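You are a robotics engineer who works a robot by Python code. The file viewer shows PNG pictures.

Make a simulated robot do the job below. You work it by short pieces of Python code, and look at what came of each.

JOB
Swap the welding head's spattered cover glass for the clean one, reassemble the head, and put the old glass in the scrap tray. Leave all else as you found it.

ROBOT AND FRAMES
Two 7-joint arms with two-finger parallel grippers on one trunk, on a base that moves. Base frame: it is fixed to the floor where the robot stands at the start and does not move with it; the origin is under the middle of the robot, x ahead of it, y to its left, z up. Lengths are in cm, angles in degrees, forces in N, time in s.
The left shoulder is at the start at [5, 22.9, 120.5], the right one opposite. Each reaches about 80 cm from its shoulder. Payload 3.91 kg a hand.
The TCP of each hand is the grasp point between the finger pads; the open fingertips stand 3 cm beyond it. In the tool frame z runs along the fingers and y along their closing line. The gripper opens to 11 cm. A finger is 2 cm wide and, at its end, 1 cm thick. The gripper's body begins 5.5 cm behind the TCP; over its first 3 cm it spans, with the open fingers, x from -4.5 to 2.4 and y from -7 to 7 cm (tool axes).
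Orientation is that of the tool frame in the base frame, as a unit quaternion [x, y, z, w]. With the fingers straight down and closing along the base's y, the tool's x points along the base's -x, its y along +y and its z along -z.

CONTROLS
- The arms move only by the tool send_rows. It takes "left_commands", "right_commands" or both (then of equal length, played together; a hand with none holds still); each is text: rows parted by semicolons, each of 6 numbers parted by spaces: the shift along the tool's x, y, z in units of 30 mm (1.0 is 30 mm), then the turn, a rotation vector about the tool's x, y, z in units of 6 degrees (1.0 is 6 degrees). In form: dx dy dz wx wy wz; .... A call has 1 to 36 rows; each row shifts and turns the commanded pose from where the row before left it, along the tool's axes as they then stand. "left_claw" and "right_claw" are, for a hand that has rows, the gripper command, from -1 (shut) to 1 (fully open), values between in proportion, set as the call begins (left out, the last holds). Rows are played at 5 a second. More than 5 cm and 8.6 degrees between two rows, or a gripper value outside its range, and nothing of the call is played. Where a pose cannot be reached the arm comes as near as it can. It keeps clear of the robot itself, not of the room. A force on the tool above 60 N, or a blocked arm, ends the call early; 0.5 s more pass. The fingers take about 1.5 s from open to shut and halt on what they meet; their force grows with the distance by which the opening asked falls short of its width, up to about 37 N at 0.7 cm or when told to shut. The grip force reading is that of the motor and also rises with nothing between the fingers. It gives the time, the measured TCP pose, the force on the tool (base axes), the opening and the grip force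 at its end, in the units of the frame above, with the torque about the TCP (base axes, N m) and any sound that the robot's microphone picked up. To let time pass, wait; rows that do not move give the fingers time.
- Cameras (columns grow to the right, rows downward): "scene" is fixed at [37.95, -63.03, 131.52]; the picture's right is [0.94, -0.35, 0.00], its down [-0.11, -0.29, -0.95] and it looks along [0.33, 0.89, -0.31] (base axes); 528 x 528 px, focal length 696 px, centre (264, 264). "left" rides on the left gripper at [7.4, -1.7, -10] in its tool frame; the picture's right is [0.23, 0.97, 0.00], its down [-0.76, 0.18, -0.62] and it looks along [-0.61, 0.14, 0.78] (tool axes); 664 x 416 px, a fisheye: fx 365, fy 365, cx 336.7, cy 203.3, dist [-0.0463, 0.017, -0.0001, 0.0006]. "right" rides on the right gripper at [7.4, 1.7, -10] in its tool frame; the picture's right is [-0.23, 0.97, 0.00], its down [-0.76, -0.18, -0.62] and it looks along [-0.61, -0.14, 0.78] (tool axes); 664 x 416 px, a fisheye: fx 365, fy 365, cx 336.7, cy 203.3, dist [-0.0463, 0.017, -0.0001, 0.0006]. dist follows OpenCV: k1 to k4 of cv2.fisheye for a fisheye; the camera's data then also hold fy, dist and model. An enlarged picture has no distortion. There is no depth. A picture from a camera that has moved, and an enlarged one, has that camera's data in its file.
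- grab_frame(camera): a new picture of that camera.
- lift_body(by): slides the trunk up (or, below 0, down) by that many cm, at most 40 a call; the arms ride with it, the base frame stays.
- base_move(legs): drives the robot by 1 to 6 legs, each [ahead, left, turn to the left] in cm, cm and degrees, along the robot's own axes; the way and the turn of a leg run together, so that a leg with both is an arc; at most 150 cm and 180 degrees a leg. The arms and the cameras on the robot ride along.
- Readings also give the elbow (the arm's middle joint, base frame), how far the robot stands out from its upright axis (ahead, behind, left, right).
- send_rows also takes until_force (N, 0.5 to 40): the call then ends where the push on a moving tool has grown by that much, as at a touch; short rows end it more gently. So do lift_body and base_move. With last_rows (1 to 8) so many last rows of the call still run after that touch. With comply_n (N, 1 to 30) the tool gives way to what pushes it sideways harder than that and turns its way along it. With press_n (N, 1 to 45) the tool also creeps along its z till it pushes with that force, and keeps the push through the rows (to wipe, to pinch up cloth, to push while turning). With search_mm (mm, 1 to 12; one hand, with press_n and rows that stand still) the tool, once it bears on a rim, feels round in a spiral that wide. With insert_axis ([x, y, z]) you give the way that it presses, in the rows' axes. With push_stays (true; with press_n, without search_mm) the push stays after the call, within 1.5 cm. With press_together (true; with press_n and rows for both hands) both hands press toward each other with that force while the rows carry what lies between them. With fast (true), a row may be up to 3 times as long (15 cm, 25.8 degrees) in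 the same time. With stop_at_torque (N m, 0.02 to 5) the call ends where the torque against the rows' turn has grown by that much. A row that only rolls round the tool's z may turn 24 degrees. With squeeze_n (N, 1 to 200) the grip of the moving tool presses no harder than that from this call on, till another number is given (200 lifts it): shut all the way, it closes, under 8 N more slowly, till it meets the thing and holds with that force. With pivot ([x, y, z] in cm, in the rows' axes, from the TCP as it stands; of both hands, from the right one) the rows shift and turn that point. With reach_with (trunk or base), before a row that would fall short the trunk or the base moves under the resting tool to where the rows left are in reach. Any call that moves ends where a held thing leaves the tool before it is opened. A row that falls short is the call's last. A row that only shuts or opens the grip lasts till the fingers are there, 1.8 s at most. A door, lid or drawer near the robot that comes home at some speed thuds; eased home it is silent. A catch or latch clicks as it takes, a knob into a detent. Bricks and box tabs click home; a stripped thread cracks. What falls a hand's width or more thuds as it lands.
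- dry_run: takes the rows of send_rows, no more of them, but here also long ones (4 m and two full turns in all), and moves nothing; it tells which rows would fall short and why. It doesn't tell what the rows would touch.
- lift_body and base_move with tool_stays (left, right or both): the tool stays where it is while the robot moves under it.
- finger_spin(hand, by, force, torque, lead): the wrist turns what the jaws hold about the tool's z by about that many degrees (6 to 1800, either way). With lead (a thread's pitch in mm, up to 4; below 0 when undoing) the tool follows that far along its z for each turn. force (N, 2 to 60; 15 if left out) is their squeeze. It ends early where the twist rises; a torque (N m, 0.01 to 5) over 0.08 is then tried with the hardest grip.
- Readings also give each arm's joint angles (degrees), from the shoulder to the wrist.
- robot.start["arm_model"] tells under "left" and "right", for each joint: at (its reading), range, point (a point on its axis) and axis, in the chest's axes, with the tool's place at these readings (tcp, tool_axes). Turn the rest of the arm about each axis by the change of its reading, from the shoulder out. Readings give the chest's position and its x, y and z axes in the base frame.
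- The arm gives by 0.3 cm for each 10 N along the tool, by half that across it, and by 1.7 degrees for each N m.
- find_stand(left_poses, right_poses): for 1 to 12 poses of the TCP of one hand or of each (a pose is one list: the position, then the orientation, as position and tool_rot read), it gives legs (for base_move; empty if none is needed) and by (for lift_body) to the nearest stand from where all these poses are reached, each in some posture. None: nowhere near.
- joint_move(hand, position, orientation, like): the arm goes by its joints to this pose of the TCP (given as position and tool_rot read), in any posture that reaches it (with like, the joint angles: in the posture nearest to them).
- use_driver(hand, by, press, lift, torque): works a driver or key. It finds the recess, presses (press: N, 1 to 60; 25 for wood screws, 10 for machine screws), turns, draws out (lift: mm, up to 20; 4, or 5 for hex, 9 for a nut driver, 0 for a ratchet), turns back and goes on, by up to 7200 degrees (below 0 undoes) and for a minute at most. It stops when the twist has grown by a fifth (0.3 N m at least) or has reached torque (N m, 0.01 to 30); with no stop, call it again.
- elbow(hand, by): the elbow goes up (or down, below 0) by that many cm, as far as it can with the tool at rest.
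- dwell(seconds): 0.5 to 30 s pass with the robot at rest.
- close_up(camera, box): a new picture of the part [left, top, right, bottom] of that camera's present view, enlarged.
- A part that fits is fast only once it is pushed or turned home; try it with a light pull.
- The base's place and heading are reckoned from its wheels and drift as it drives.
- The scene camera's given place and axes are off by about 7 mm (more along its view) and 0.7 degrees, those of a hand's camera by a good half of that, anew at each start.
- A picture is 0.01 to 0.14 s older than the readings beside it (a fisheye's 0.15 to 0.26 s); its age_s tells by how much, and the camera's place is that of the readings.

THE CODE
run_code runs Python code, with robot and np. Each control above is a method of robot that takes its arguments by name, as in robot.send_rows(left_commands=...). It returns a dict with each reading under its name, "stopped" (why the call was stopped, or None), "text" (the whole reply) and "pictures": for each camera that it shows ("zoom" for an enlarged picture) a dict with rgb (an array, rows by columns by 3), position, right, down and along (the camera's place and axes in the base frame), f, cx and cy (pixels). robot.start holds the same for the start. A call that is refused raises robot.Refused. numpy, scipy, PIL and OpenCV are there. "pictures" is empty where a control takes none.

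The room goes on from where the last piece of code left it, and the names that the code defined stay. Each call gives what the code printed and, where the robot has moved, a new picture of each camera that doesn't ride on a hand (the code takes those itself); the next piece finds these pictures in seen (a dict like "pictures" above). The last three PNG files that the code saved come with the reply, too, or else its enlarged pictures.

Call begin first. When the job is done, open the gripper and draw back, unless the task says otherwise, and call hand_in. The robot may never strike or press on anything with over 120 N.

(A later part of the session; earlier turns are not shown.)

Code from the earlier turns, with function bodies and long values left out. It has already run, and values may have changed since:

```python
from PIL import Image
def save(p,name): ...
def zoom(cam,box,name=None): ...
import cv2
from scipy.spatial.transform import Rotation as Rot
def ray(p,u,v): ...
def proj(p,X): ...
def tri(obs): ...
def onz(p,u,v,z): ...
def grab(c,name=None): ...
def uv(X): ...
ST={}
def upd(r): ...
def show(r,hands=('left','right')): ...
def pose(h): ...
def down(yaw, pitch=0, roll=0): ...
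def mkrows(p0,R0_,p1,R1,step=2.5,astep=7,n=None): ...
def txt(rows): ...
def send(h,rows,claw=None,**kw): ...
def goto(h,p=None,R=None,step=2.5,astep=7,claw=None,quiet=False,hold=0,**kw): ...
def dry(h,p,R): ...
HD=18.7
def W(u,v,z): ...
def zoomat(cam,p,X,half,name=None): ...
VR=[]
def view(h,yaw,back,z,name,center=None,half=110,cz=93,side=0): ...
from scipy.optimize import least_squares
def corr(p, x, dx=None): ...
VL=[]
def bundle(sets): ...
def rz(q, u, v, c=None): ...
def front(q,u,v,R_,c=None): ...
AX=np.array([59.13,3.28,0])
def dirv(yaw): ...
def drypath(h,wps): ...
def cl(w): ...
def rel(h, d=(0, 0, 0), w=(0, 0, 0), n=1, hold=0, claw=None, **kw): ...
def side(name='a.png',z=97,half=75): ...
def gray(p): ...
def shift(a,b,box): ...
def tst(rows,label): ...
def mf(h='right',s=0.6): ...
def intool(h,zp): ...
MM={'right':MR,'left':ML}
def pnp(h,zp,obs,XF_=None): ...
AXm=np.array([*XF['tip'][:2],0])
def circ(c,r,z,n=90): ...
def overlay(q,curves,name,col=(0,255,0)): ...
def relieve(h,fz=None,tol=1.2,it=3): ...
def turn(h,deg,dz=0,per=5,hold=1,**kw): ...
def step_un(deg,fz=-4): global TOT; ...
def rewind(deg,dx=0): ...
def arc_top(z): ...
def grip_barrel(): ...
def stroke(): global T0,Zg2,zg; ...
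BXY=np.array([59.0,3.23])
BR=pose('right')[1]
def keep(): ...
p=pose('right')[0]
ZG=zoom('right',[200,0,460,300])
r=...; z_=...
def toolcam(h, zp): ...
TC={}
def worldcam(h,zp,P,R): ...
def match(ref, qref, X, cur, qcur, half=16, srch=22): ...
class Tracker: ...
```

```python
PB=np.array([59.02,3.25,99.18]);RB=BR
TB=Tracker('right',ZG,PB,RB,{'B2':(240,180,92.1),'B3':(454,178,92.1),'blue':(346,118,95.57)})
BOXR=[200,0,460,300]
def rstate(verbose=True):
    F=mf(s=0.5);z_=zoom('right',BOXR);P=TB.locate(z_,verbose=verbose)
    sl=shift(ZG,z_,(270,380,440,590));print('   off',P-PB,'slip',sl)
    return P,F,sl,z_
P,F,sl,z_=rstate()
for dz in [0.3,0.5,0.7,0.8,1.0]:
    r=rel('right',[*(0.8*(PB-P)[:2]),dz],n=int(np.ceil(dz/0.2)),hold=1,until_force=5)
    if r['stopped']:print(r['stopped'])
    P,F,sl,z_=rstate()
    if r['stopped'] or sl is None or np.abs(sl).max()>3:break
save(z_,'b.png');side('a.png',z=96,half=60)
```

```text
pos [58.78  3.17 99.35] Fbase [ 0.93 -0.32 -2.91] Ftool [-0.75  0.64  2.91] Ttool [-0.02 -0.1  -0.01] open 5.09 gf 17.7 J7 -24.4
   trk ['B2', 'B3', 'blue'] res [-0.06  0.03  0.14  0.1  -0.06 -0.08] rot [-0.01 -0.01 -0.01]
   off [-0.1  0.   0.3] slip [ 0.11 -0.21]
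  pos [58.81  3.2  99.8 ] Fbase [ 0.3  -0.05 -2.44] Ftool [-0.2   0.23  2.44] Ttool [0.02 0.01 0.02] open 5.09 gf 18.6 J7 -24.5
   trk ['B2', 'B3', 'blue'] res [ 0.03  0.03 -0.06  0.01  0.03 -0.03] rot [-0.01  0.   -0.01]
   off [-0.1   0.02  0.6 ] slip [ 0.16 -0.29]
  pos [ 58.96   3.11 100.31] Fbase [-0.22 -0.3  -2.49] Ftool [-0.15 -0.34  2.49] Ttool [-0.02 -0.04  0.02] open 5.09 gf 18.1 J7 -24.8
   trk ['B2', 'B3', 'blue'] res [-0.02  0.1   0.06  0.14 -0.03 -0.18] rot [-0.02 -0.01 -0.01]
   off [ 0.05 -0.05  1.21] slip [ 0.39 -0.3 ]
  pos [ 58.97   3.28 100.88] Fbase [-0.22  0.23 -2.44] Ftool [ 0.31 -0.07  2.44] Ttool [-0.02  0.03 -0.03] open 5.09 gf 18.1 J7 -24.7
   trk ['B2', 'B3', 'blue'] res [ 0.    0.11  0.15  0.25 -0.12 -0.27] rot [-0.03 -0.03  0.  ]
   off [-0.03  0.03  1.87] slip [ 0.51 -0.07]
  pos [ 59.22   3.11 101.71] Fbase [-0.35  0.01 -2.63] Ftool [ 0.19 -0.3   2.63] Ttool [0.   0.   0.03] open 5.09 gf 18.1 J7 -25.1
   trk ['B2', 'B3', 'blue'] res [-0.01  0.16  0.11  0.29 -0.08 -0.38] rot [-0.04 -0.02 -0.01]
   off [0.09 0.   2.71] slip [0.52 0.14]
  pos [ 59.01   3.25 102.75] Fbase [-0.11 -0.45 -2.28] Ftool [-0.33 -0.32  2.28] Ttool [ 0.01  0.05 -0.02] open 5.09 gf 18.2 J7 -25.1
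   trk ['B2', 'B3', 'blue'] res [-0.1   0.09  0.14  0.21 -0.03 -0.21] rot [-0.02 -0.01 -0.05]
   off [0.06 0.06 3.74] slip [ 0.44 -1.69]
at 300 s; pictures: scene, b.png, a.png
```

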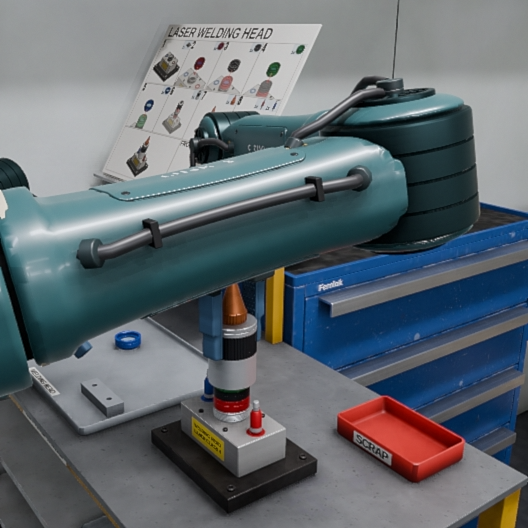

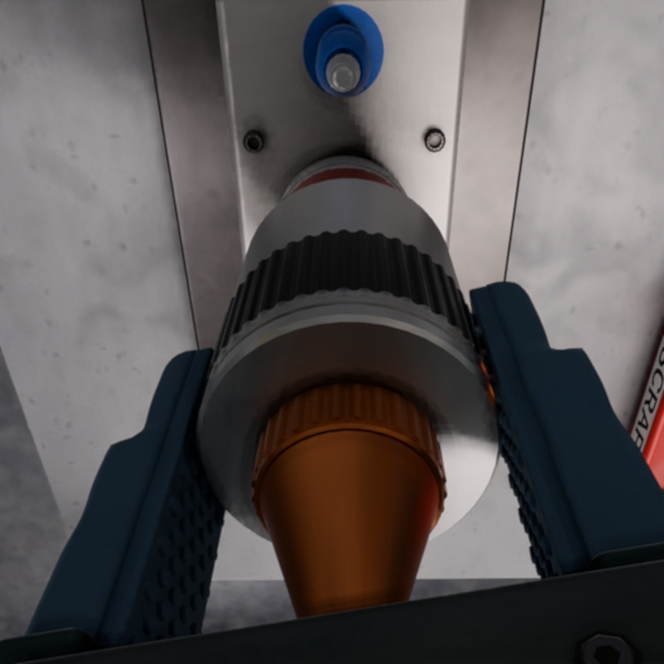

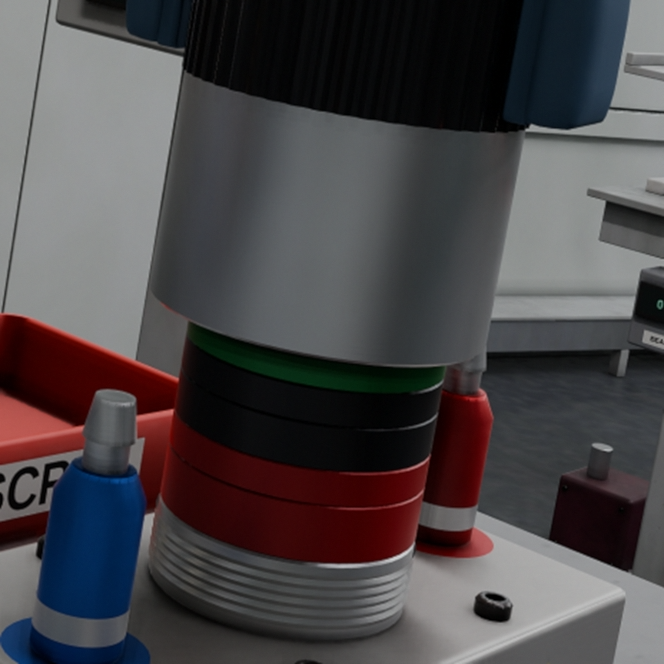

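```python
for dz in [1.0,1.0,1.0,1.2]:
    r=rel('right',[*(0.7*(PB-P)[:2]),dz],n=int(np.ceil(dz/0.25)),hold=1,until_force=5)
    if r['stopped']:print(r['stopped'])
    P,F,sl,z_=rstate()
    if r['stopped'] or abs(arc_top(z_)-230.5)>3:break
ZUP=z_;PUP=P
save(z_,'b.png');SIDE0=side('a.png',z=97,half=65)
```

```text
pos [ 59.05   3.14 103.68] Fbase [ 0.32  0.04 -2.39] Ftool [-0.13  0.3   2.39] Ttool [-0.01  0.    0.  ] open 5.09 gf 18.2 J7 -25.1
   trk ['B2', 'B3', 'blue'] res [-0.15  0.07  0.17  0.09 -0.02 -0.11] rot [-0.01 -0.01 -0.01]
   off [-0.01 -0.02  4.64] slip [ 0.29 -1.33]
  pos [ 58.9    3.04 104.68] Fbase [-0.07 -0.06 -2.53] Ftool [-0.02 -0.09  2.53] Ttool [-0.01  0.   -0.01] open 5.09 gf 18.3 J7 -25.1
   trk ['B2', 'B3', 'blue'] res [-0.32  0.08  0.18 -0.01  0.08 -0.03] rot [-0.    0.01  0.  ]
   off [-0.07 -0.02  5.67] slip [ 0.17 -0.85]
  pos [ 59.     3.2  105.74] Fbase [ 0.   -0.07 -2.22] Ftool [-0.06 -0.04  2.22] Ttool [ 0.01 -0.02 -0.04] open 5.09 gf 18.5 J7 -25.5
   trk ['B2', 'B3', 'blue'] res [-0.32  0.2   0.15  0.01  0.11 -0.13] rot [-0.01  0.01  0.04]
   off [0.03 0.06 6.75] slip [ 0.15 -0.5 ]
  pos [ 59.16   3.18 106.91] Fbase [-0.04 -0.02 -2.47] Ftool [ 0.   -0.04  2.47] Ttool [ 0.02  0.01 -0.02] open 5.09 gf 17.9 J7 -25.8
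   trk ['B2', 'B3', 'blue'] res [-0.28  0.1   0.21 -0.    0.04 -0.06] rot [-0.    0.    0.03]
   off [0.07 0.02 7.85] slip [ 0.11 -0.59]
at 307 s; pictures: scene, b.png, a.png
```

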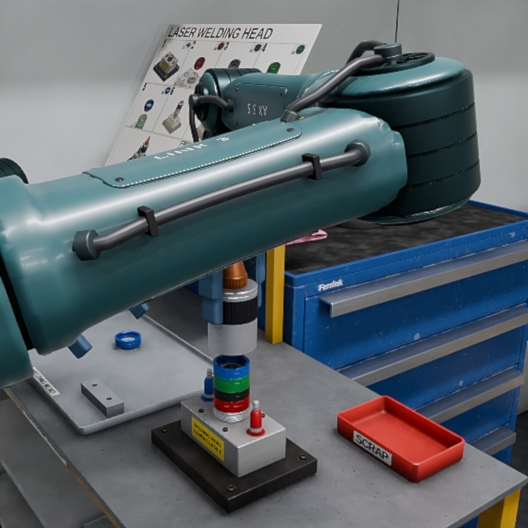

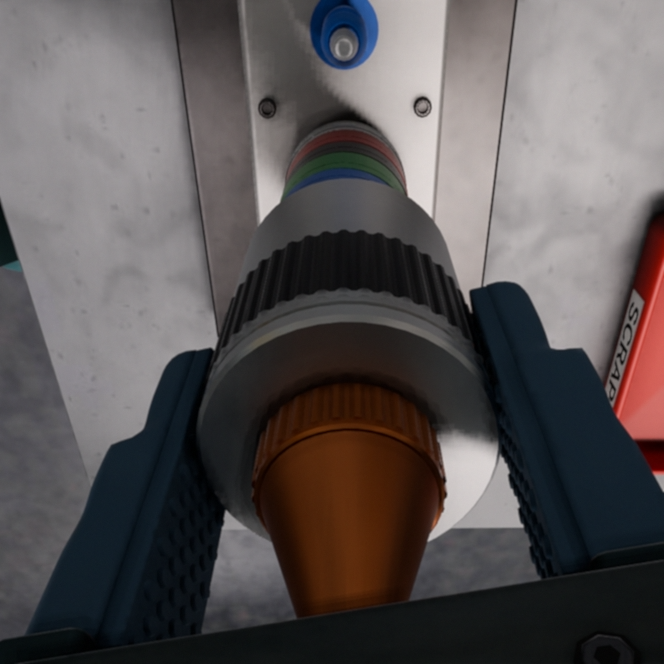

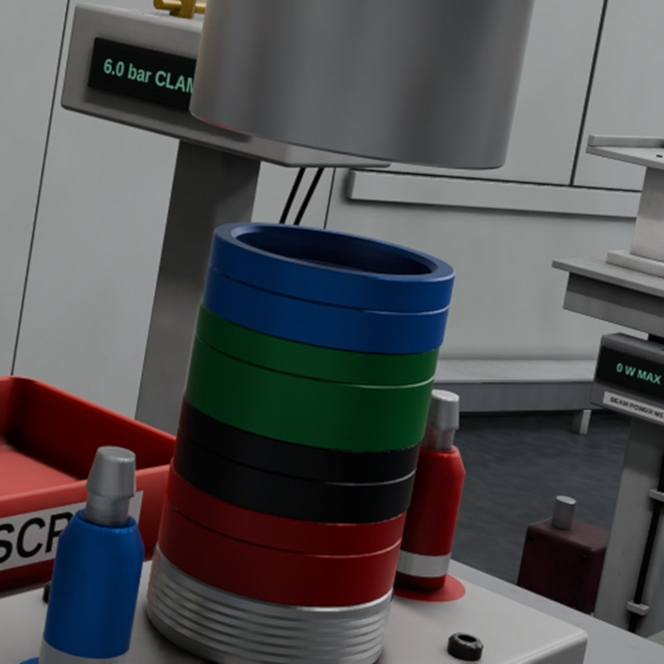

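```python
def unflip(u,v):return (663-u,663-v)
Pt,Rt,qs=pnp('left',SIDE0,{'blue':unflip(116,453),'red':unflip(443,394),'B1':unflip(466,639)})
for n,u,v in [('blue l',211,255),('blue r',452,290),('green l',188,360),('green r',431,395),('boss l',149,590),('boss r',390,630)]:print(n,rz(qs,*unflip(u,v),c=AXm))
for n,u,v in [('top',335,276),('groove',332,306),('blue/green',327,350),('green/black',315,446),('black/red',305,522),('red/boss',297,603)]:print(n,front(qs,*unflip(u,v),2.0,c=AXm))
r=rel('right',[0,0,2],n=3)
PARK=W(61,-32,109)
t=drypath('right',[(PARK,RB),(PARK,down(HD-180)),(PARK-[0,0,15],down(HD-180))]);print(t)
t=drypath('right',[(PARK,RB),(PARK,down(HD)),(PARK-[0,0,15],down(HD))]);print(t)
```

```text
pnp [-0.15  0.03 -0.09] [ 0.36 -0.21  0.27] res [-0.79  0.21  0.27  1.48  0.65 -1.65]
blue l (np.float64(1.8804003686214068), np.float64(98.11912794211806))
blue r (np.float64(2.1623795582909464), np.float64(98.22875323472473))
green l (np.float64(1.986523235774445), np.float64(96.28617870917282))
green r (np.float64(2.1200338564749606), np.float64(96.42179009610646))
boss l (np.float64(2.031873572324337), np.float64(92.20702500825895))
boss r (np.float64(2.121776401202396), np.float64(92.30189632689817))
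top 98.45425268268104
groove 97.97759464831195
blue/green 97.27339268205604
green/black 95.71905287388827
black/red 94.47219440646643
red/boss 93.13260867046421
every row is in reach
every row is in reach
at 308 s; pictures: scene
```

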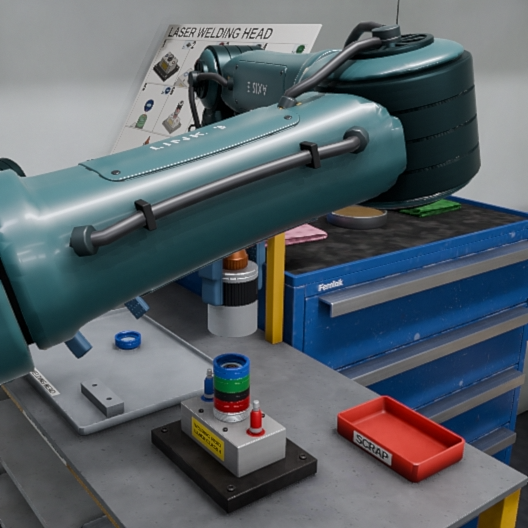

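```python
goto('right',PARK,RB,step=1.5)
goto('right',PARK,down(HD-180),astep=7)
goto('right',W(61,-32,94.6),down(HD-180),step=1.2,until_force=5)
mf();z_=zoom('right',BOXR,'a.png');print(arc_top(z_),ST['right_elbow'],ST['trunk travel left (down, up)'])
```

```text
t 311.2 stopped: None
  right [67.77, -11.87, 109.12] q [0.494, 0.869, 0.0, 0.0] F [0.1, 0.3, -2.3] T [0.02, 0.0, 0.02] open 5.09 gf 18.2 J [104.6, 38.6, -94.8, 96.3, -78.1, 93.0, -44.3]
   err [-0.09 -0.05  0.12] [-0.06 -0.1   0.1 ]
t 314.6 stopped: None
  right [67.72, -11.79, 108.8] q [0.987, 0.16, 0.0, 0.001] F [-0.3, -0.7, -2.6] T [-0.01, 0.04, 0.0] open 5.12 gf 18.7 J [109.0, 37.8, -101.3, 96.0, -75.1, 89.2, 57.1]
   err [-0.14  0.03 -0.2 ] [-0.11 -0.02 -0.28]
t 320.6 stopped: None
  right [67.77, -11.68, 94.65] q [0.987, 0.161, 0.0, 0.001] F [0.0, 0.3, -3.3] T [-0.02, -0.02, -0.02] open 5.11 gf 18.4 J [95.0, 37.0, -108.3, 96.5, -87.6, 74.5, 58.8]
   err [-0.09  0.14  0.05] [-0.11 -0.02 -0.17]
  pos [ 67.78 -11.67  94.69] Fbase [ 0.03 -0.5  -2.59] Ftool [-0.13  0.48  2.59] Ttool [-0.02 -0.01  0.01] open 5.11 gf 17.7 J7 58.8
230.5 [59.38, -39.48, 121.58] [-42.0, 8.3]
at 321 s; pictures: scene, a.png
```

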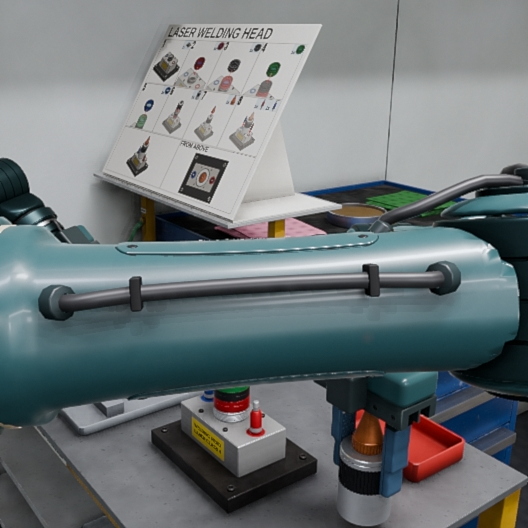

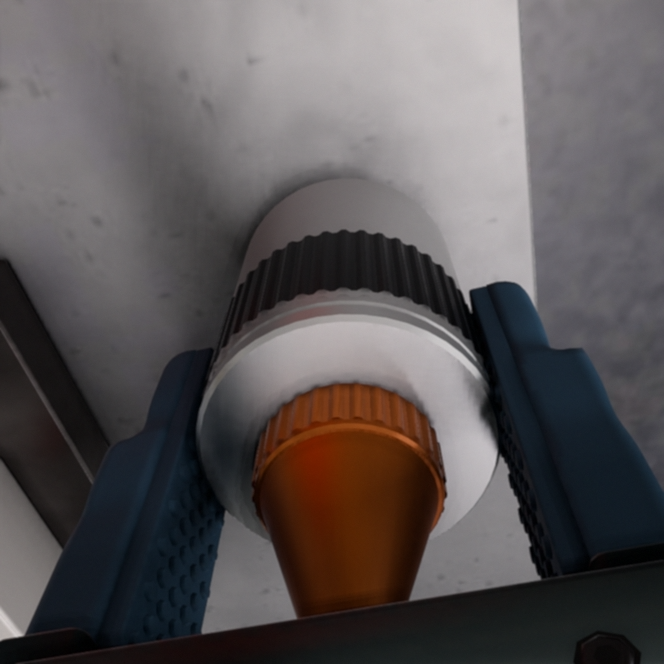

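```python
r=upd(robot.elbow(hand='right',by=12));show(r,['right']);print(ST['right_elbow'])
YL=HD-20
wps=[(W(51,0,104),down(HD-40,20)),(W(52,-6,108),down(YL)),(AX-5*dirv(YL)+[0,0,108],down(YL))]
t=drypath('left',wps);print(t)
if t.startswith('every'):
    for w in wps:goto('left',*w)
    mf('left');p=grab('left','a.png');zoomat('left',p,AX+[0,0,98],50,'b.png')
```

```text
t 322.5 stopped: None
  right [67.96, -11.7, 94.75] q [0.987, 0.161, 0.0, 0.001] F [-0.1, 0.0, -3.2] T [-0.03, -0.01, 0.01] open 5.11 gf 18.1 J [119.6, 20.7, -145.6, 96.6, -58.6, 48.2, 49.7]
[57.73, -32.8, 132.94]
every row is in reach
t 324.0 stopped: None
  left [48.57, 15.74, 103.85] q [0.182, 0.968, -0.029, 0.17] F [0.0, 0.0, -0.1] T [0.02, -0.01, -0.02] open 10.97 gf 0.1 J [121.6, 53.5, -121.0, 131.9, -91.7, 58.2, -143.3]
   err [ 0.01  0.15 -0.15] [0.36 0.01 0.06]
t 325.5 stopped: None
  left [51.1, 9.97, 108.08] q [0.01, 1.0, -0.004, 0.0] F [-0.2, 0.1, -1.0] T [0.0, 0.02, 0.02] open 10.97 gf 0.0 J [122.7, 30.3, -114.1, 112.8, -65.6, 74.0, -127.0]
   err [-0.24 -0.21  0.08] [-0.46  0.01  0.15]
t 326.6 stopped: None
  left [54.39, 3.38, 108.12] q [0.009, 1.0, 0.0, 0.0] F [-0.3, -0.5, -0.3] T [-0.03, 0.0, 0.04] open 10.97 gf 0.0 J [120.6, 16.8, -111.4, 103.1, -63.2, 73.6, -123.4]
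   err [ 0.26 -0.01  0.12] [0.   0.   0.27]
  pos [ 54.37   3.42 108.12] Fbase [-0.18 -0.29 -0.33] Ftool [ 0.17 -0.29  0.33] Ttool [ 0.    0.02 -0.  ] open 10.97 gf 0.0 J7 -123.4
at 327 s; pictures: scene, a.png, b.png
```

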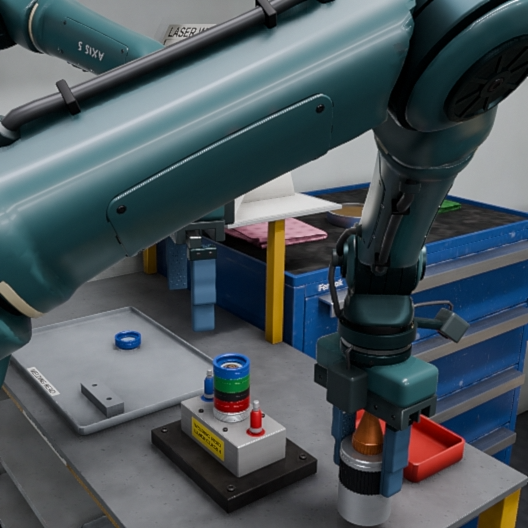

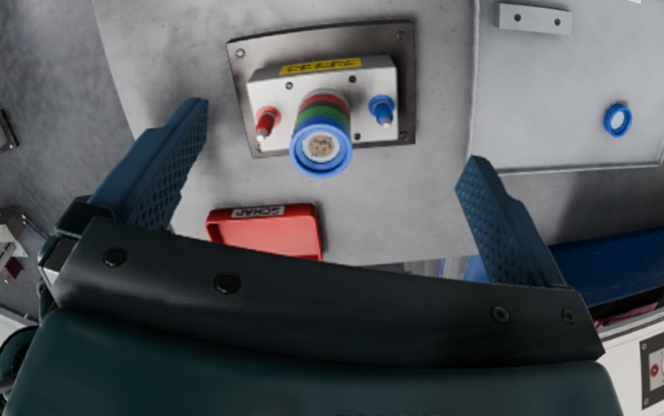

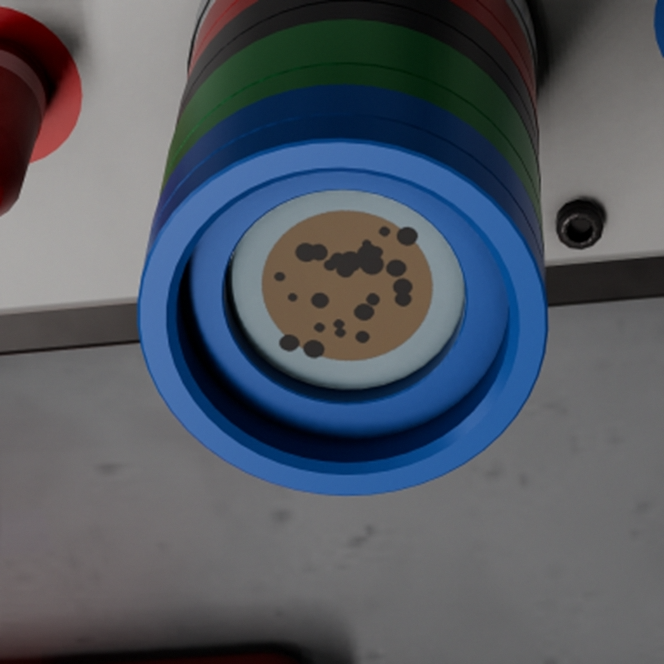

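```python
YL=HD+54;RL=down(YL)
t=drypath('left',[(AX+[0,0,106],RL),(AX+[0,0,100.4],RL)]);print(t)
goto('left',np.array([59.1,3.28,106]),RL)
BOXL=[200,0,460,300]
send('left',[[0]*6]*10,claw=-1,squeeze_n=8);mf('left');ZLc=zoom('left',BOXL,'a.png')
send('left',[[0]*6]*6,claw=cl(5.6));mf('left');ZLo=zoom('left',BOXL,'b.png')
qc=toolcam('left',ZLc)
print(proj(qc,[[1,0,3],[-1,0,3],[1,0,0],[1,0,-2]]))
print(proj(qc,[[1,2.8,3],[1,-2.8,3],[-1,2.8,3],[-1,-2.8,3]]))
```

```text
every row is in reach
t 330.0 stopped: None
  left [59.12, 3.22, 105.85] q [-0.592, 0.806, -0.002, 0.0] F [-0.5, -0.1, 0.8] T [0.01, 0.0, -0.01] open 10.97 gf 0.1 J [123.5, 7.6, -123.3, 91.8, -54.1, 65.4, -60.3]
   err [ 0.02 -0.06 -0.15] [-0.18 -0.14 -0.11]
  pos [ 59.21   3.26 105.91] Fbase [0.2  0.03 0.  ] Ftool [-0.09 -0.18 -0.  ] Ttool [ 0.    0.01 -0.01] open 0.01 gf 7.1 J7 -60.1
  pos [ 59.18   3.27 105.94] Fbase [-0.22 -0.09 -0.01] Ftool [0.15 0.18 0.01] Ttool [-0.01 -0.02  0.01] open 5.56 gf 0.0 J7 -60.1
[[367.75 301.92]
 [345.91 382.13]
 [371.91 378.06]
 [375.72 447.82]]
[[494.79 329.69]
 [233.25 272.53]
 [463.81 405.72]
 [221.65 357.26]]
at 340 s; pictures: scene, a.png, b.png
```

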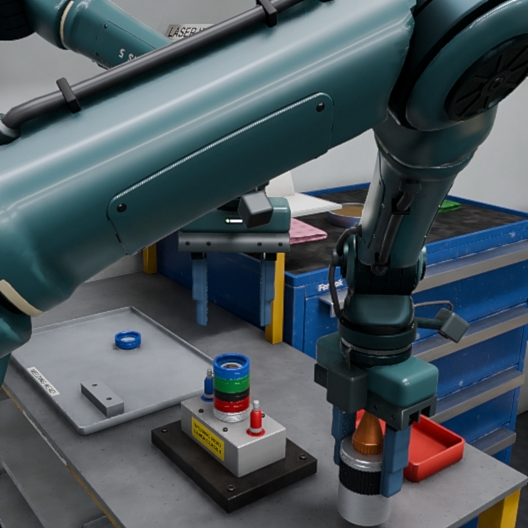

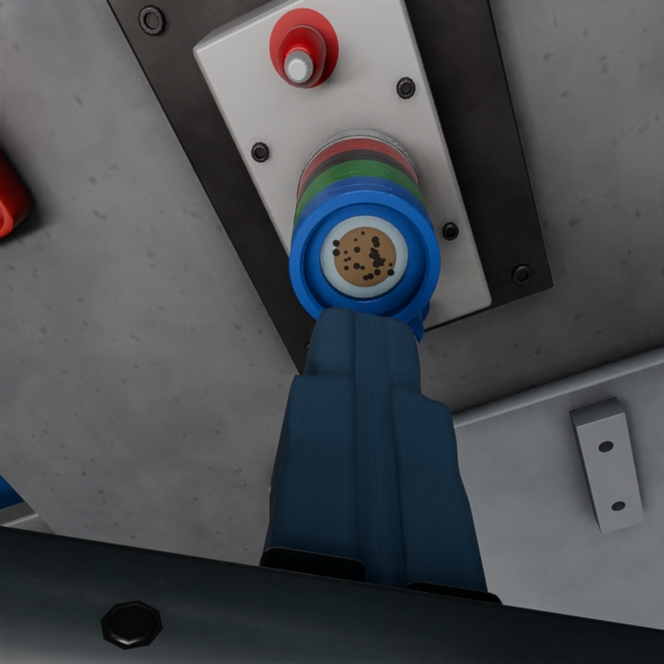

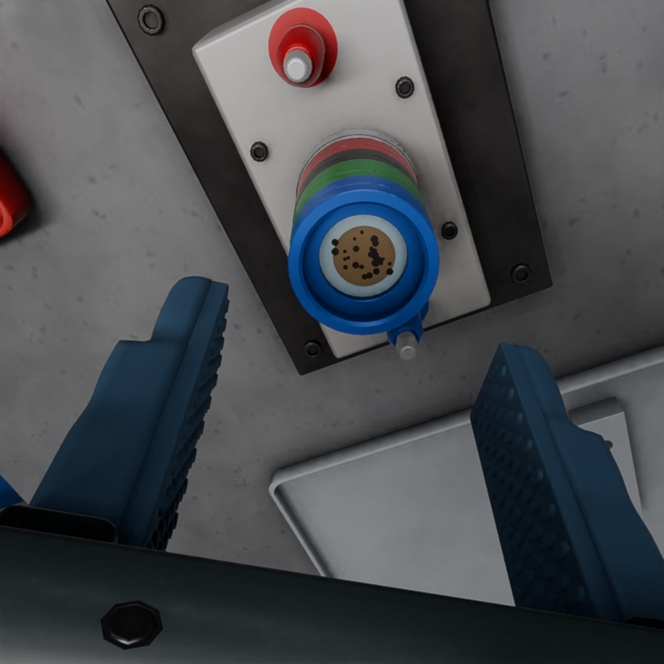

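```python
from scipy.ndimage import map_coordinates
def blueness(p):
    a=p['rgb'].astype(np.float32)+2;return cv2.GaussianBlur((a[...,2]-a[...,0])/(a[...,2]+a[...,0]),(0,0),0.8)
def edgepts(q,B,c,r,angs,sign,w=0.3):
    # points on the circle (tool or base axes, normal z) where B steps going outward
    out=[];rr=np.linspace(r-w,r+w,61);H,Wd=B.shape
    for t in angs:
        X=np.stack([c[0]+rr*np.cos(t),c[1]+rr*np.sin(t),np.full(len(rr),c[2])],1);px=proj(q,X)
        if px.min()<2 or px[:,0].max()>Wd-3 or px[:,1].max()>H-3:continue
        s=map_coordinates(B,[px[:,1],px[:,0]],order=1);d=sign*np.gradient(s);i=np.argmax(d)
        if i<3 or i>57 or sign*(s[min(i+6,60)]-s[max(i-6,0)])<0.12:continue
        k=np.arange(i-3,i+4);wt=np.maximum(d[k],0);out.append((px[k]*wt[:,None]).sum(0)/wt.sum())
    return np.array(out)
def fitcirc(q,pts,c,r,fixz=False,fixr=True):
    rays=[ray(q,*p) for p in pts];o=rays[0][0];D=np.array([d for _,d in rays])
    def res(x):
        z=c[2] if fixz else x[2];R_=r if fixr else x[3]
        X=o+D*((z-o[2])/D[:,2])[:,None];return np.concatenate([(np.hypot(X[:,0]-x[0],X[:,1]-x[1])-R_)/0.01,[(x[2]-c[2])*0.1,(x[3]-r)*0.1]])
    s=least_squares(res,[*c,r],loss='cauchy');return s.x[:3],s.x[3],np.median(np.abs(s.fun[:-2]))*0.01
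ALL=np.radians(np.arange(0,360,5));FAR=np.radians(np.arange(100,261,4))
q=toolcam('left',ZLo);B=blueness(ZLo);zt_=105.94-98.45
c=np.array([0,0,zt_])
for it in range(3):
    pts=edgepts(q,B,c,2.03,FAR,-1);c,r_,e=fitcirc(q,pts,c,2.03,fixz=True,fixr=False)
print('rim',c,r_,e,len(pts));rim=pts
c2=c+[0,0,0.7];r2=1.2
for it in range(3):
    pts=edgepts(q,B,c2,r2,ALL,1);c2,r2,e=fitcirc(q,pts,c2,r2,fixz=True,fixr=False)
print('disc',c2,r2,e,len(pts))
im=ZLo['rgb'].copy()
for u,v in np.vstack([rim,pts]):im[int(round(v)),int(round(u))]=(255,255,0)
Image.fromarray(im[120:380,235:495]).resize((780,780),Image.BICUBIC).save('a.png')
Pt,Rt,qq=pnp('left',ZLo,{'P4':(151,19),'B4':(259,151),'B1':(404,87),'B2':(448,230),'P2':(520,273),'P3':(312,350),'red':(297,72),'blue':(407,352)})
print(Pt,Rt.inv().apply(AXm+[0,0,98.45]-Pt))
```

```text
rim [-0.03  0.23  7.49] 2.0582556982707585 0.011017429480136176 34
disc [-0.09  0.26  8.19] 1.1994156740064181 0.009996013128705239 72
pnp [-0.06 -0.02  0.08] [0.12 0.05 0.25] res [-0.39  1.12 -0.1   0.73  0.45  0.54  0.63  0.48  0.25  0.29 -0.54 -1.9  -0.59 -1.4   0.41  0.09]
[ 59.12   3.25 106.02] [-0.01 -0.07  7.57]
at 340 s; pictures: a.png
```

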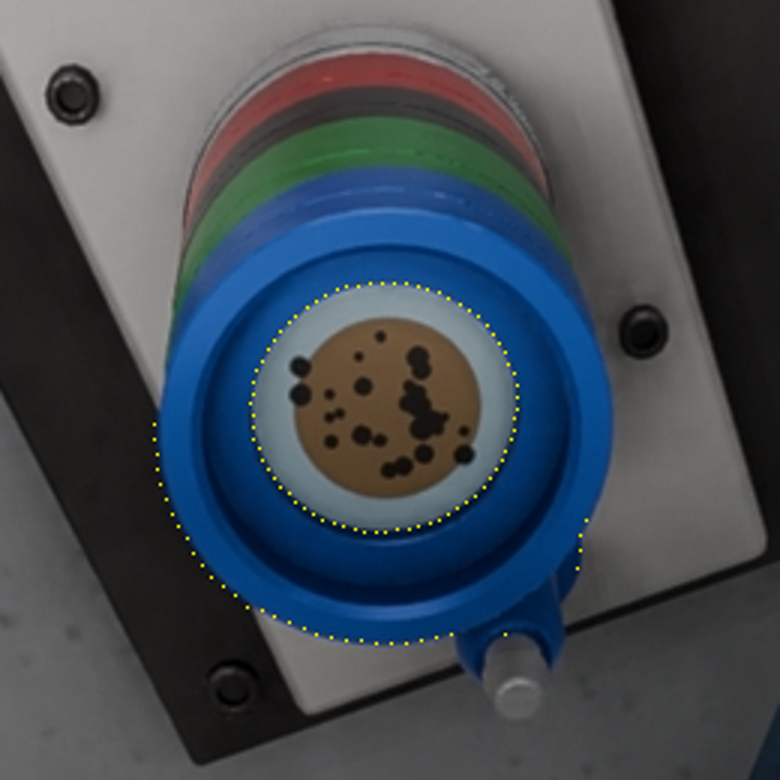

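```python
def ov(q,curves,box,name,scale=3,col=(255,255,0)):
    l,t,r_,b_=box
    im=np.array(Image.fromarray(q['rgb'][t:b_,l:r_]).resize(((r_-l)*scale,(b_-t)*scale),Image.BICUBIC))
    for C in curves:
        for u,v in proj(q,C):
            cv2.circle(im,(int(round((u-l+0.5)*scale-0.5)),int(round((v-t+0.5)*scale-0.5))),1,col,-1)
    Image.fromarray(im).save(name)
ov(qq,[circ(AXm,2.03,z,50) for z in[93.13,95.72,98.45]],(235,110,495,370),'a.png')
ZS1=zoom('scene',[187,340,277,430],'b.png')
```

```text
at 340 s; pictures: a.png, b.png
```

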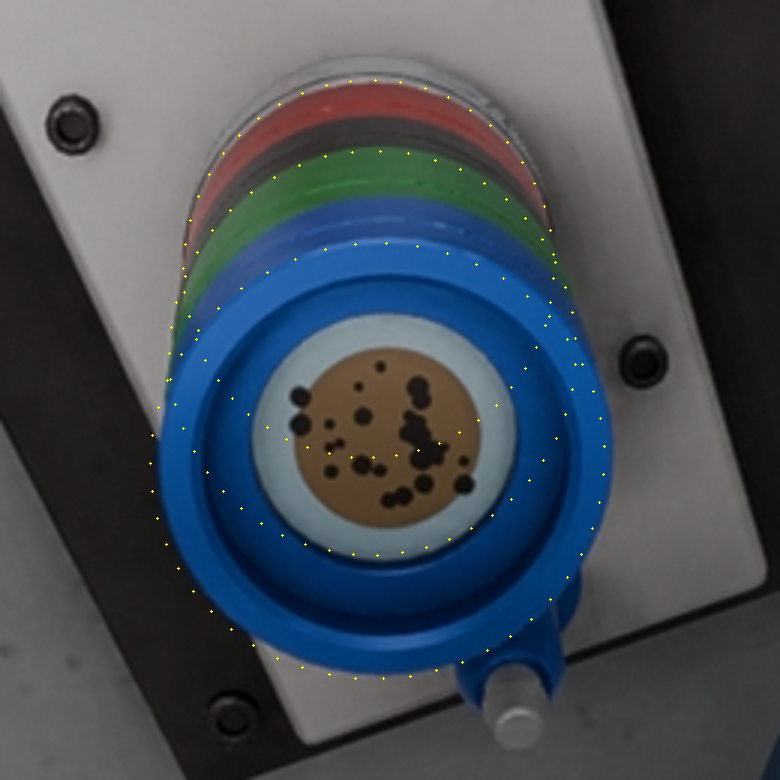

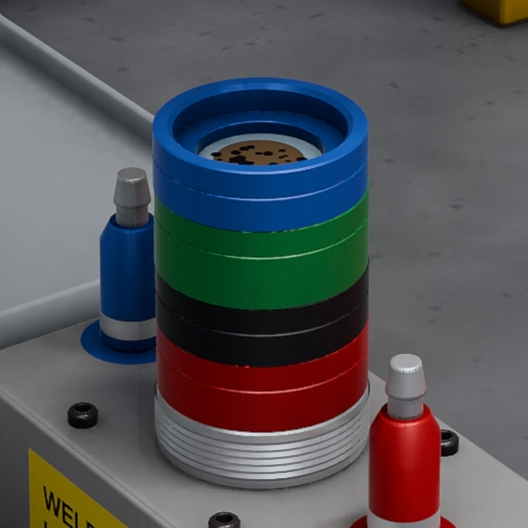

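```python
for nm,zp in [('ZLo',ZLo),('new',zoom('left',BOXL)),('full',grab('left'))]:
    q=intool('left',zp);print(nm,q['position'],[np.round(q[k],4).tolist() for k in['right','down','along']])
print(TC['left']['position'],[np.round(TC['left'][k],4).tolist() for k in['right','down','along']])
print(Rt.inv().apply(qq['position']-Pt),[np.round(Rt.inv().apply(qq[k]),4).tolist() for k in['right','down','along']])
for zp in VL[:4]:
    P0,Rr=zp['tcp'];print('L',Rr.inv().apply(zp['position']-P0),[np.round(Rr.inv().apply(zp[k]),4).tolist() for k in['right','down','along']])
for zp in VR:
    P0,Rr=zp['tcp'];print('R',Rr.inv().apply(zp['position']-P0),[np.round(Rr.inv().apply(zp[k]),4).tolist() for k in['right','down','along']])
r=robot.close_up(camera='left',box=BOXL);print(r['text'])
```

```text
ZLo [ 7.43 -1.86 -9.87] [[0.2272, 0.9738, 0.0022], [-0.7616, 0.1791, -0.6228], [-0.6069, 0.1399, 0.7824]]
new [ 7.43 -1.86 -9.87] [[0.2272, 0.9738, 0.0022], [-0.7616, 0.1791, -0.6228], [-0.6069, 0.1399, 0.7824]]
full [ 7.43 -1.86 -9.87] [[0.2272, 0.9738, 0.0022], [-0.7616, 0.1791, -0.6228], [-0.6069, 0.1399, 0.7824]]
[  7.04  -1.86 -10.28] [[0.2295, 0.9733, -0.0027], [-0.7595, 0.1773, -0.6259], [-0.6087, 0.1457, 0.7799]]
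[  7.12  -2.07 -10.23] [[0.229, 0.9734, -0.0], [-0.7616, 0.1792, -0.6228], [-0.6062, 0.1426, 0.7824]]
L [ 7.3  -1.68 -9.99] [[0.2253, 0.9743, 0.0004], [-0.7611, 0.1762, -0.6242], [-0.6083, 0.1404, 0.7812]]
L [  7.25  -1.47 -10.07] [[0.2283, 0.9736, -0.0002], [-0.7601, 0.1781, -0.625], [-0.6084, 0.143, 0.7806]]
L [ 7.43 -1.79 -9.89] [[0.2277, 0.9737, -0.0002], [-0.7613, 0.178, -0.6234], [-0.607, 0.1419, 0.7819]]
L [  7.31  -1.74 -10.13] [[0.2281, 0.9737, 0.0025], [-0.7617, 0.18, -0.6226], [-0.6067, 0.1402, 0.7825]]
R [ 7.19  1.71 -9.97] [[-0.2267, 0.9739, 0.0014], [-0.7629, -0.1767, -0.6218], [-0.6054, -0.142, 0.7831]]
R [  7.13   1.71 -10.19] [[-0.2274, 0.9739, 0.001], [-0.762, -0.1774, -0.6229], [-0.6064, -0.1422, 0.7823]]
R [ 7.41  1.83 -9.95] [[-0.2257, 0.9742, -0.0016], [-0.7618, -0.1775, -0.6231], [-0.6071, -0.1395, 0.7822]]
R [ 7.52  1.6  -9.95] [[-0.2284, 0.9736, -0.001], [-0.7616, -0.1793, -0.6228], [-0.6066, -0.1413, 0.7824]]
R [  7.59   1.65 -10.05] [[-0.2268, 0.974, -0.0003], [-0.7608, -0.1772, -0.6243], [-0.6081, -0.1413, 0.7813]]
R [  7.35   1.89 -10.11] [[-0.2273, 0.9738, -0.0004], [-0.7624, -0.1782, -0.6219], [-0.6057, -0.1411, 0.783]]
1.89 times; it has an f, cx and cy of its own
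at 340 s; pictures: 512_zoom.png, 514_zoom.png
```

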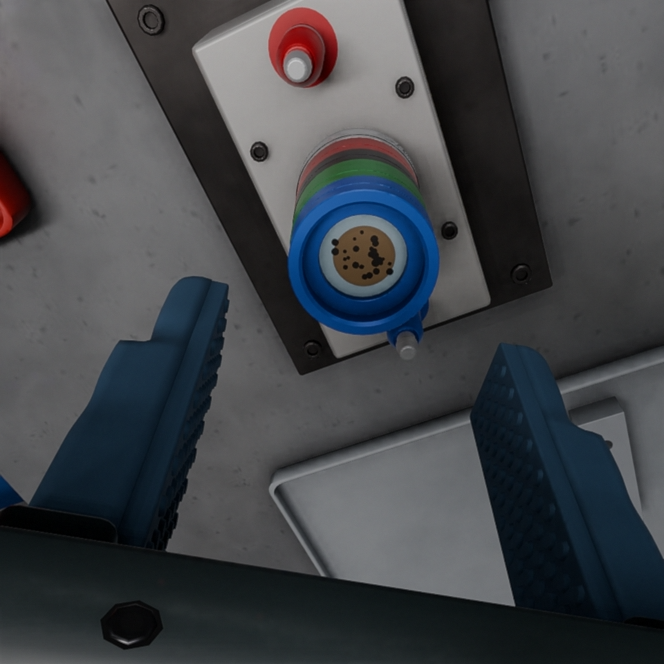

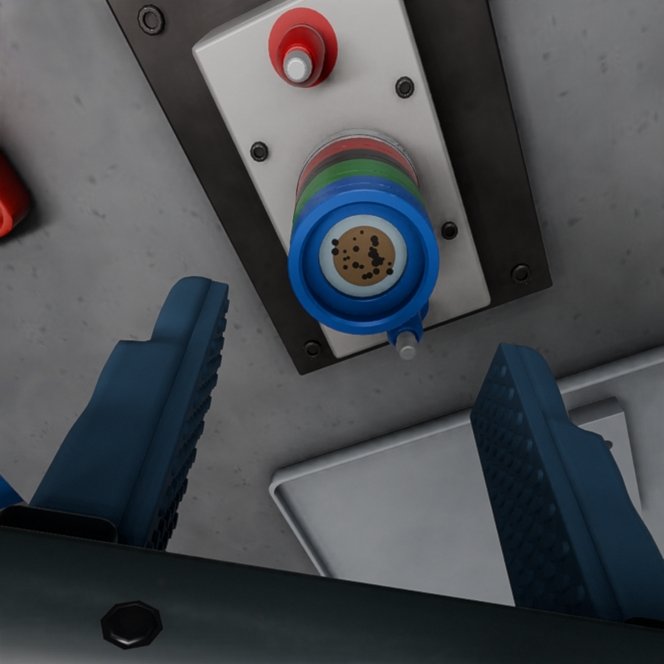

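```python
def glass(zp,zguess,c0=None,fixz=False,name=None):
    # centre of the glass disc in the tool frame (disc radius 1.2)
    q=toolcam('left',zp);B=blueness(zp);c=np.array([0,0,zguess]) if c0 is None else np.array(c0)
    for it,w in enumerate([0.45,0.3,0.2,0.2]):
        pts=edgepts(q,B,c,1.2,ALL,1,w);c,r_,e=fitcirc(q,pts,c,1.2,fixz=fixz or it<1)
    print('   disc',c,'e %.3f'%e,len(pts));return c
c=glass(ZLo,8.2)
send('left',[[c[0]/3*0.5,(c[1]+0.03)/3,0,0,0,0]]+[[0,0,1.05/3,0,0,0]]*4+[[0]*6]*2);mf('left')
z_=zoom('left',BOXL,'a.png');c=glass(z_,4.0)
zoom('scene',[187,320,277,410],'b.png')
```

```text
disc [-0.1   0.26  8.21] e 0.008 72
  pos [ 58.7    3.4  101.51] Fbase [ 0.11 -0.08  0.11] Ftool [ 0.04 -0.13 -0.11] Ttool [ 0.02  0.   -0.02] open 5.56 gf 0.1 J7 -58.2
   disc [-0.11 -0.14  4.  ] e 0.012 72
at 343 s; pictures: scene, a.png, b.png
```

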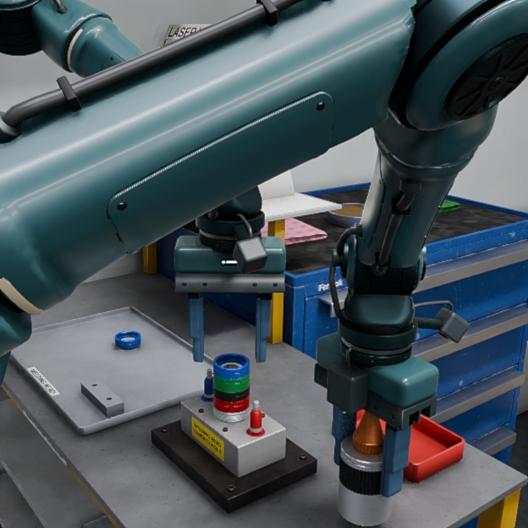

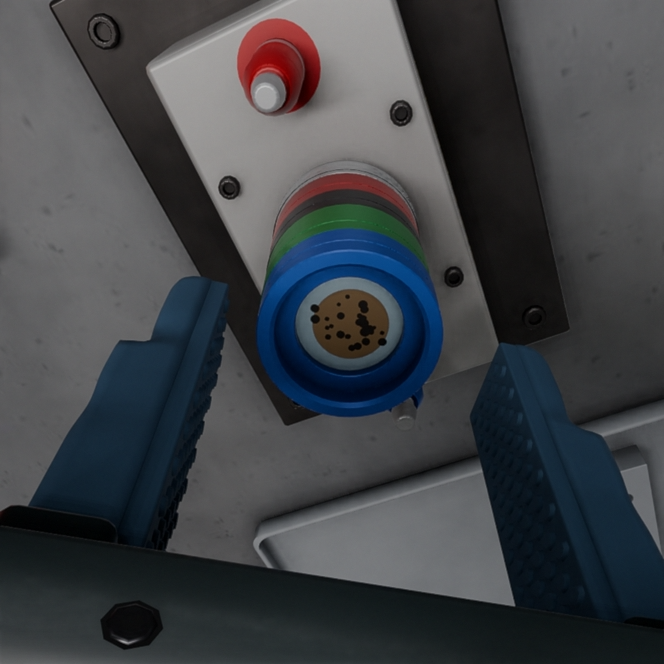

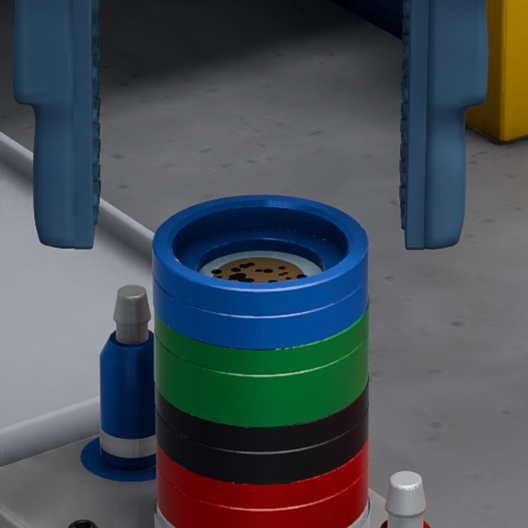

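```python
send('left',[[-0.06/3,-0.19/3,0,0,0,0]]+[[0,0,0.43/3,0,0,0]]*3+[[0]*6]*2,claw=cl(4.9));mf('left')
z_=zoom('left',BOXL,'a.png');c=glass(z_,2.7)
zs=zoom('scene',[187,320,277,410],'b.png')
```

```text
pos [ 59.15   3.32 100.29] Fbase [ 0.4   0.03 -0.15] Ftool [-0.15 -0.37  0.15] Ttool [0.04 0.04 0.  ] open 4.95 gf 0.2 J7 -58.1
   disc [-0.04  0.17  2.79] e 0.012 72
at 344 s; pictures: scene, a.png, b.png
```

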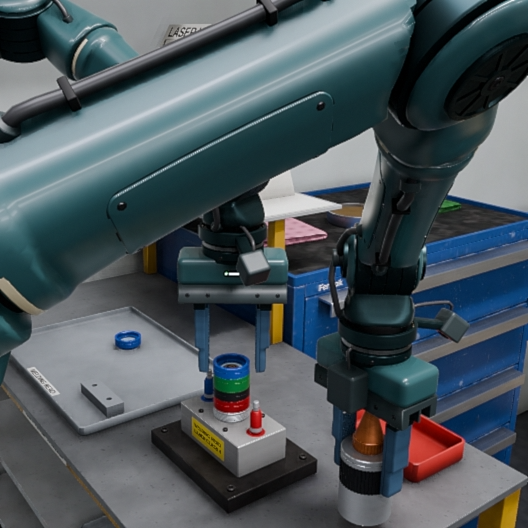

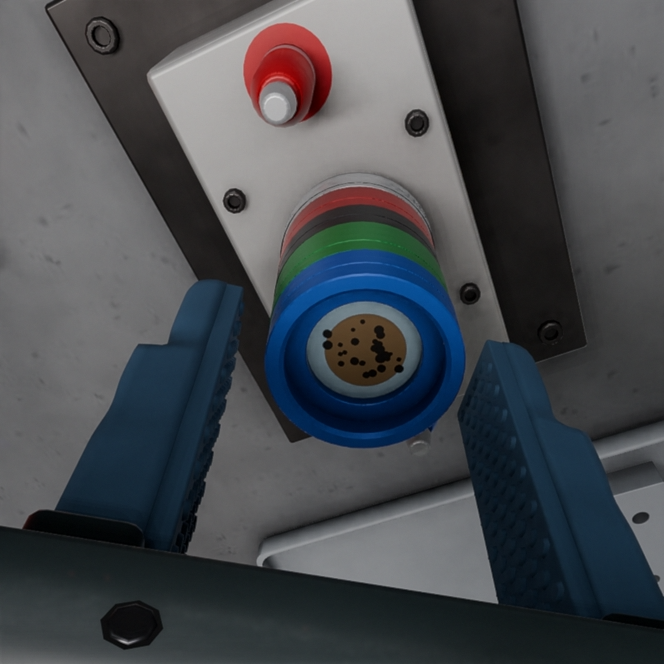

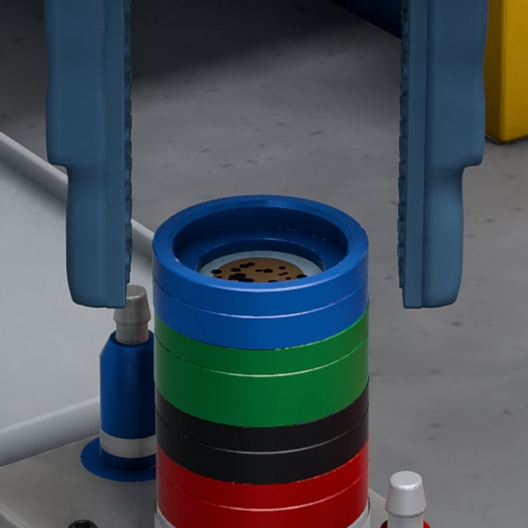

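```python
send('left',[[0,0.06/3,0.03/3,0,0,0]]+[[0]*6]*2)
z_=zoom('left',BOXL);c=glass(z_,2.7)
if abs(c[1]-0.10)>0.06:
    send('left',[[0,(c[1]-0.10)/3,0,0,0,0]]+[[0]*6]*2);z_=zoom('left',BOXL);c=glass(z_,2.7)
ZLpre=z_;cpre=c
r=send('left',[[0]*6]*8,claw=-1,squeeze_n=6);mf('left')
ZLold=zoom('left',BOXL,'a.png');cold=glass(ZLold,2.7);PL0=pose('left')
ZSold=zoom('scene',[187,320,277,410],'b.png')
```

```text
disc [-0.05  0.17  2.81] e 0.013 72
   disc [0.05 0.03 2.85] e 0.013 72
  pos [ 59.     3.48 100.37] Fbase [-0.42  0.05  0.67] Ftool [ 0.08  0.42 -0.67] Ttool [-0.02 -0.04 -0.  ] open 3.93 gf 7.8 J7 -58.1
   disc [-0.01  0.08  2.84] e 0.015 72
at 349 s; pictures: scene, a.png, b.png
```

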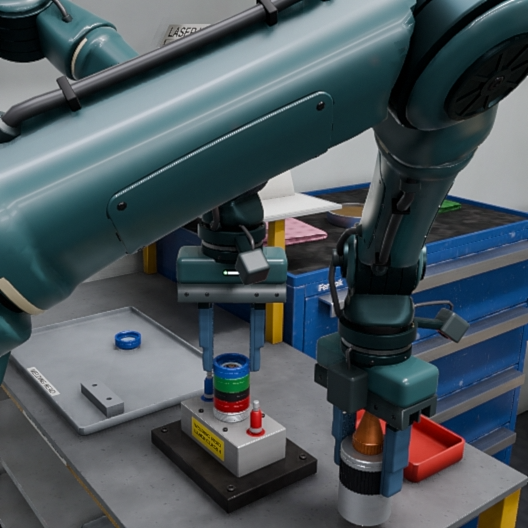

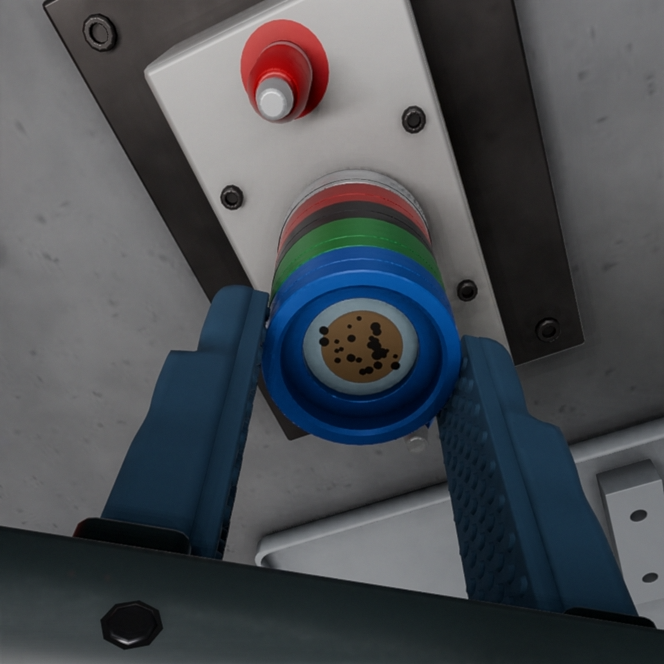

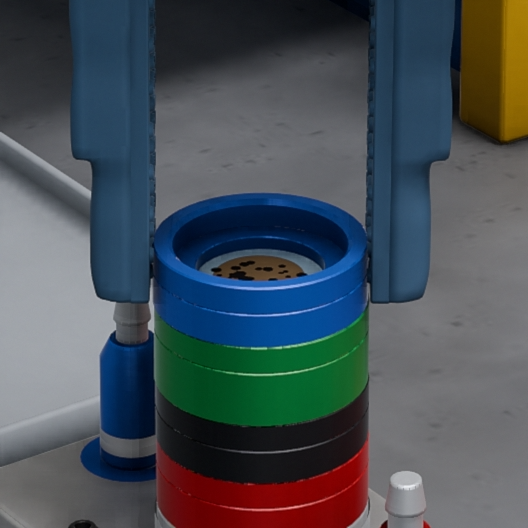

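```python
r=send('left',[[0,0,-0.15/3,0,0,0]]*6+[[0]*6],until_force=3);print(r['stopped']);mf('left')
z_=zoom('left',BOXL,'a.png');c=glass(z_,2.8)
zs=zoom('scene',[187,320,277,410],'b.png')
```

```text
None
  pos [ 58.93   3.32 101.33] Fbase [ 0.02  0.35 -0.47] Ftool [-0.34  0.08  0.47] Ttool [-0.02  0.03  0.01] open 3.93 gf 7.6 J7 -58.2
   disc [-0.02  0.09  2.86] e 0.014 72
at 351 s; pictures: scene, a.png, b.png
```

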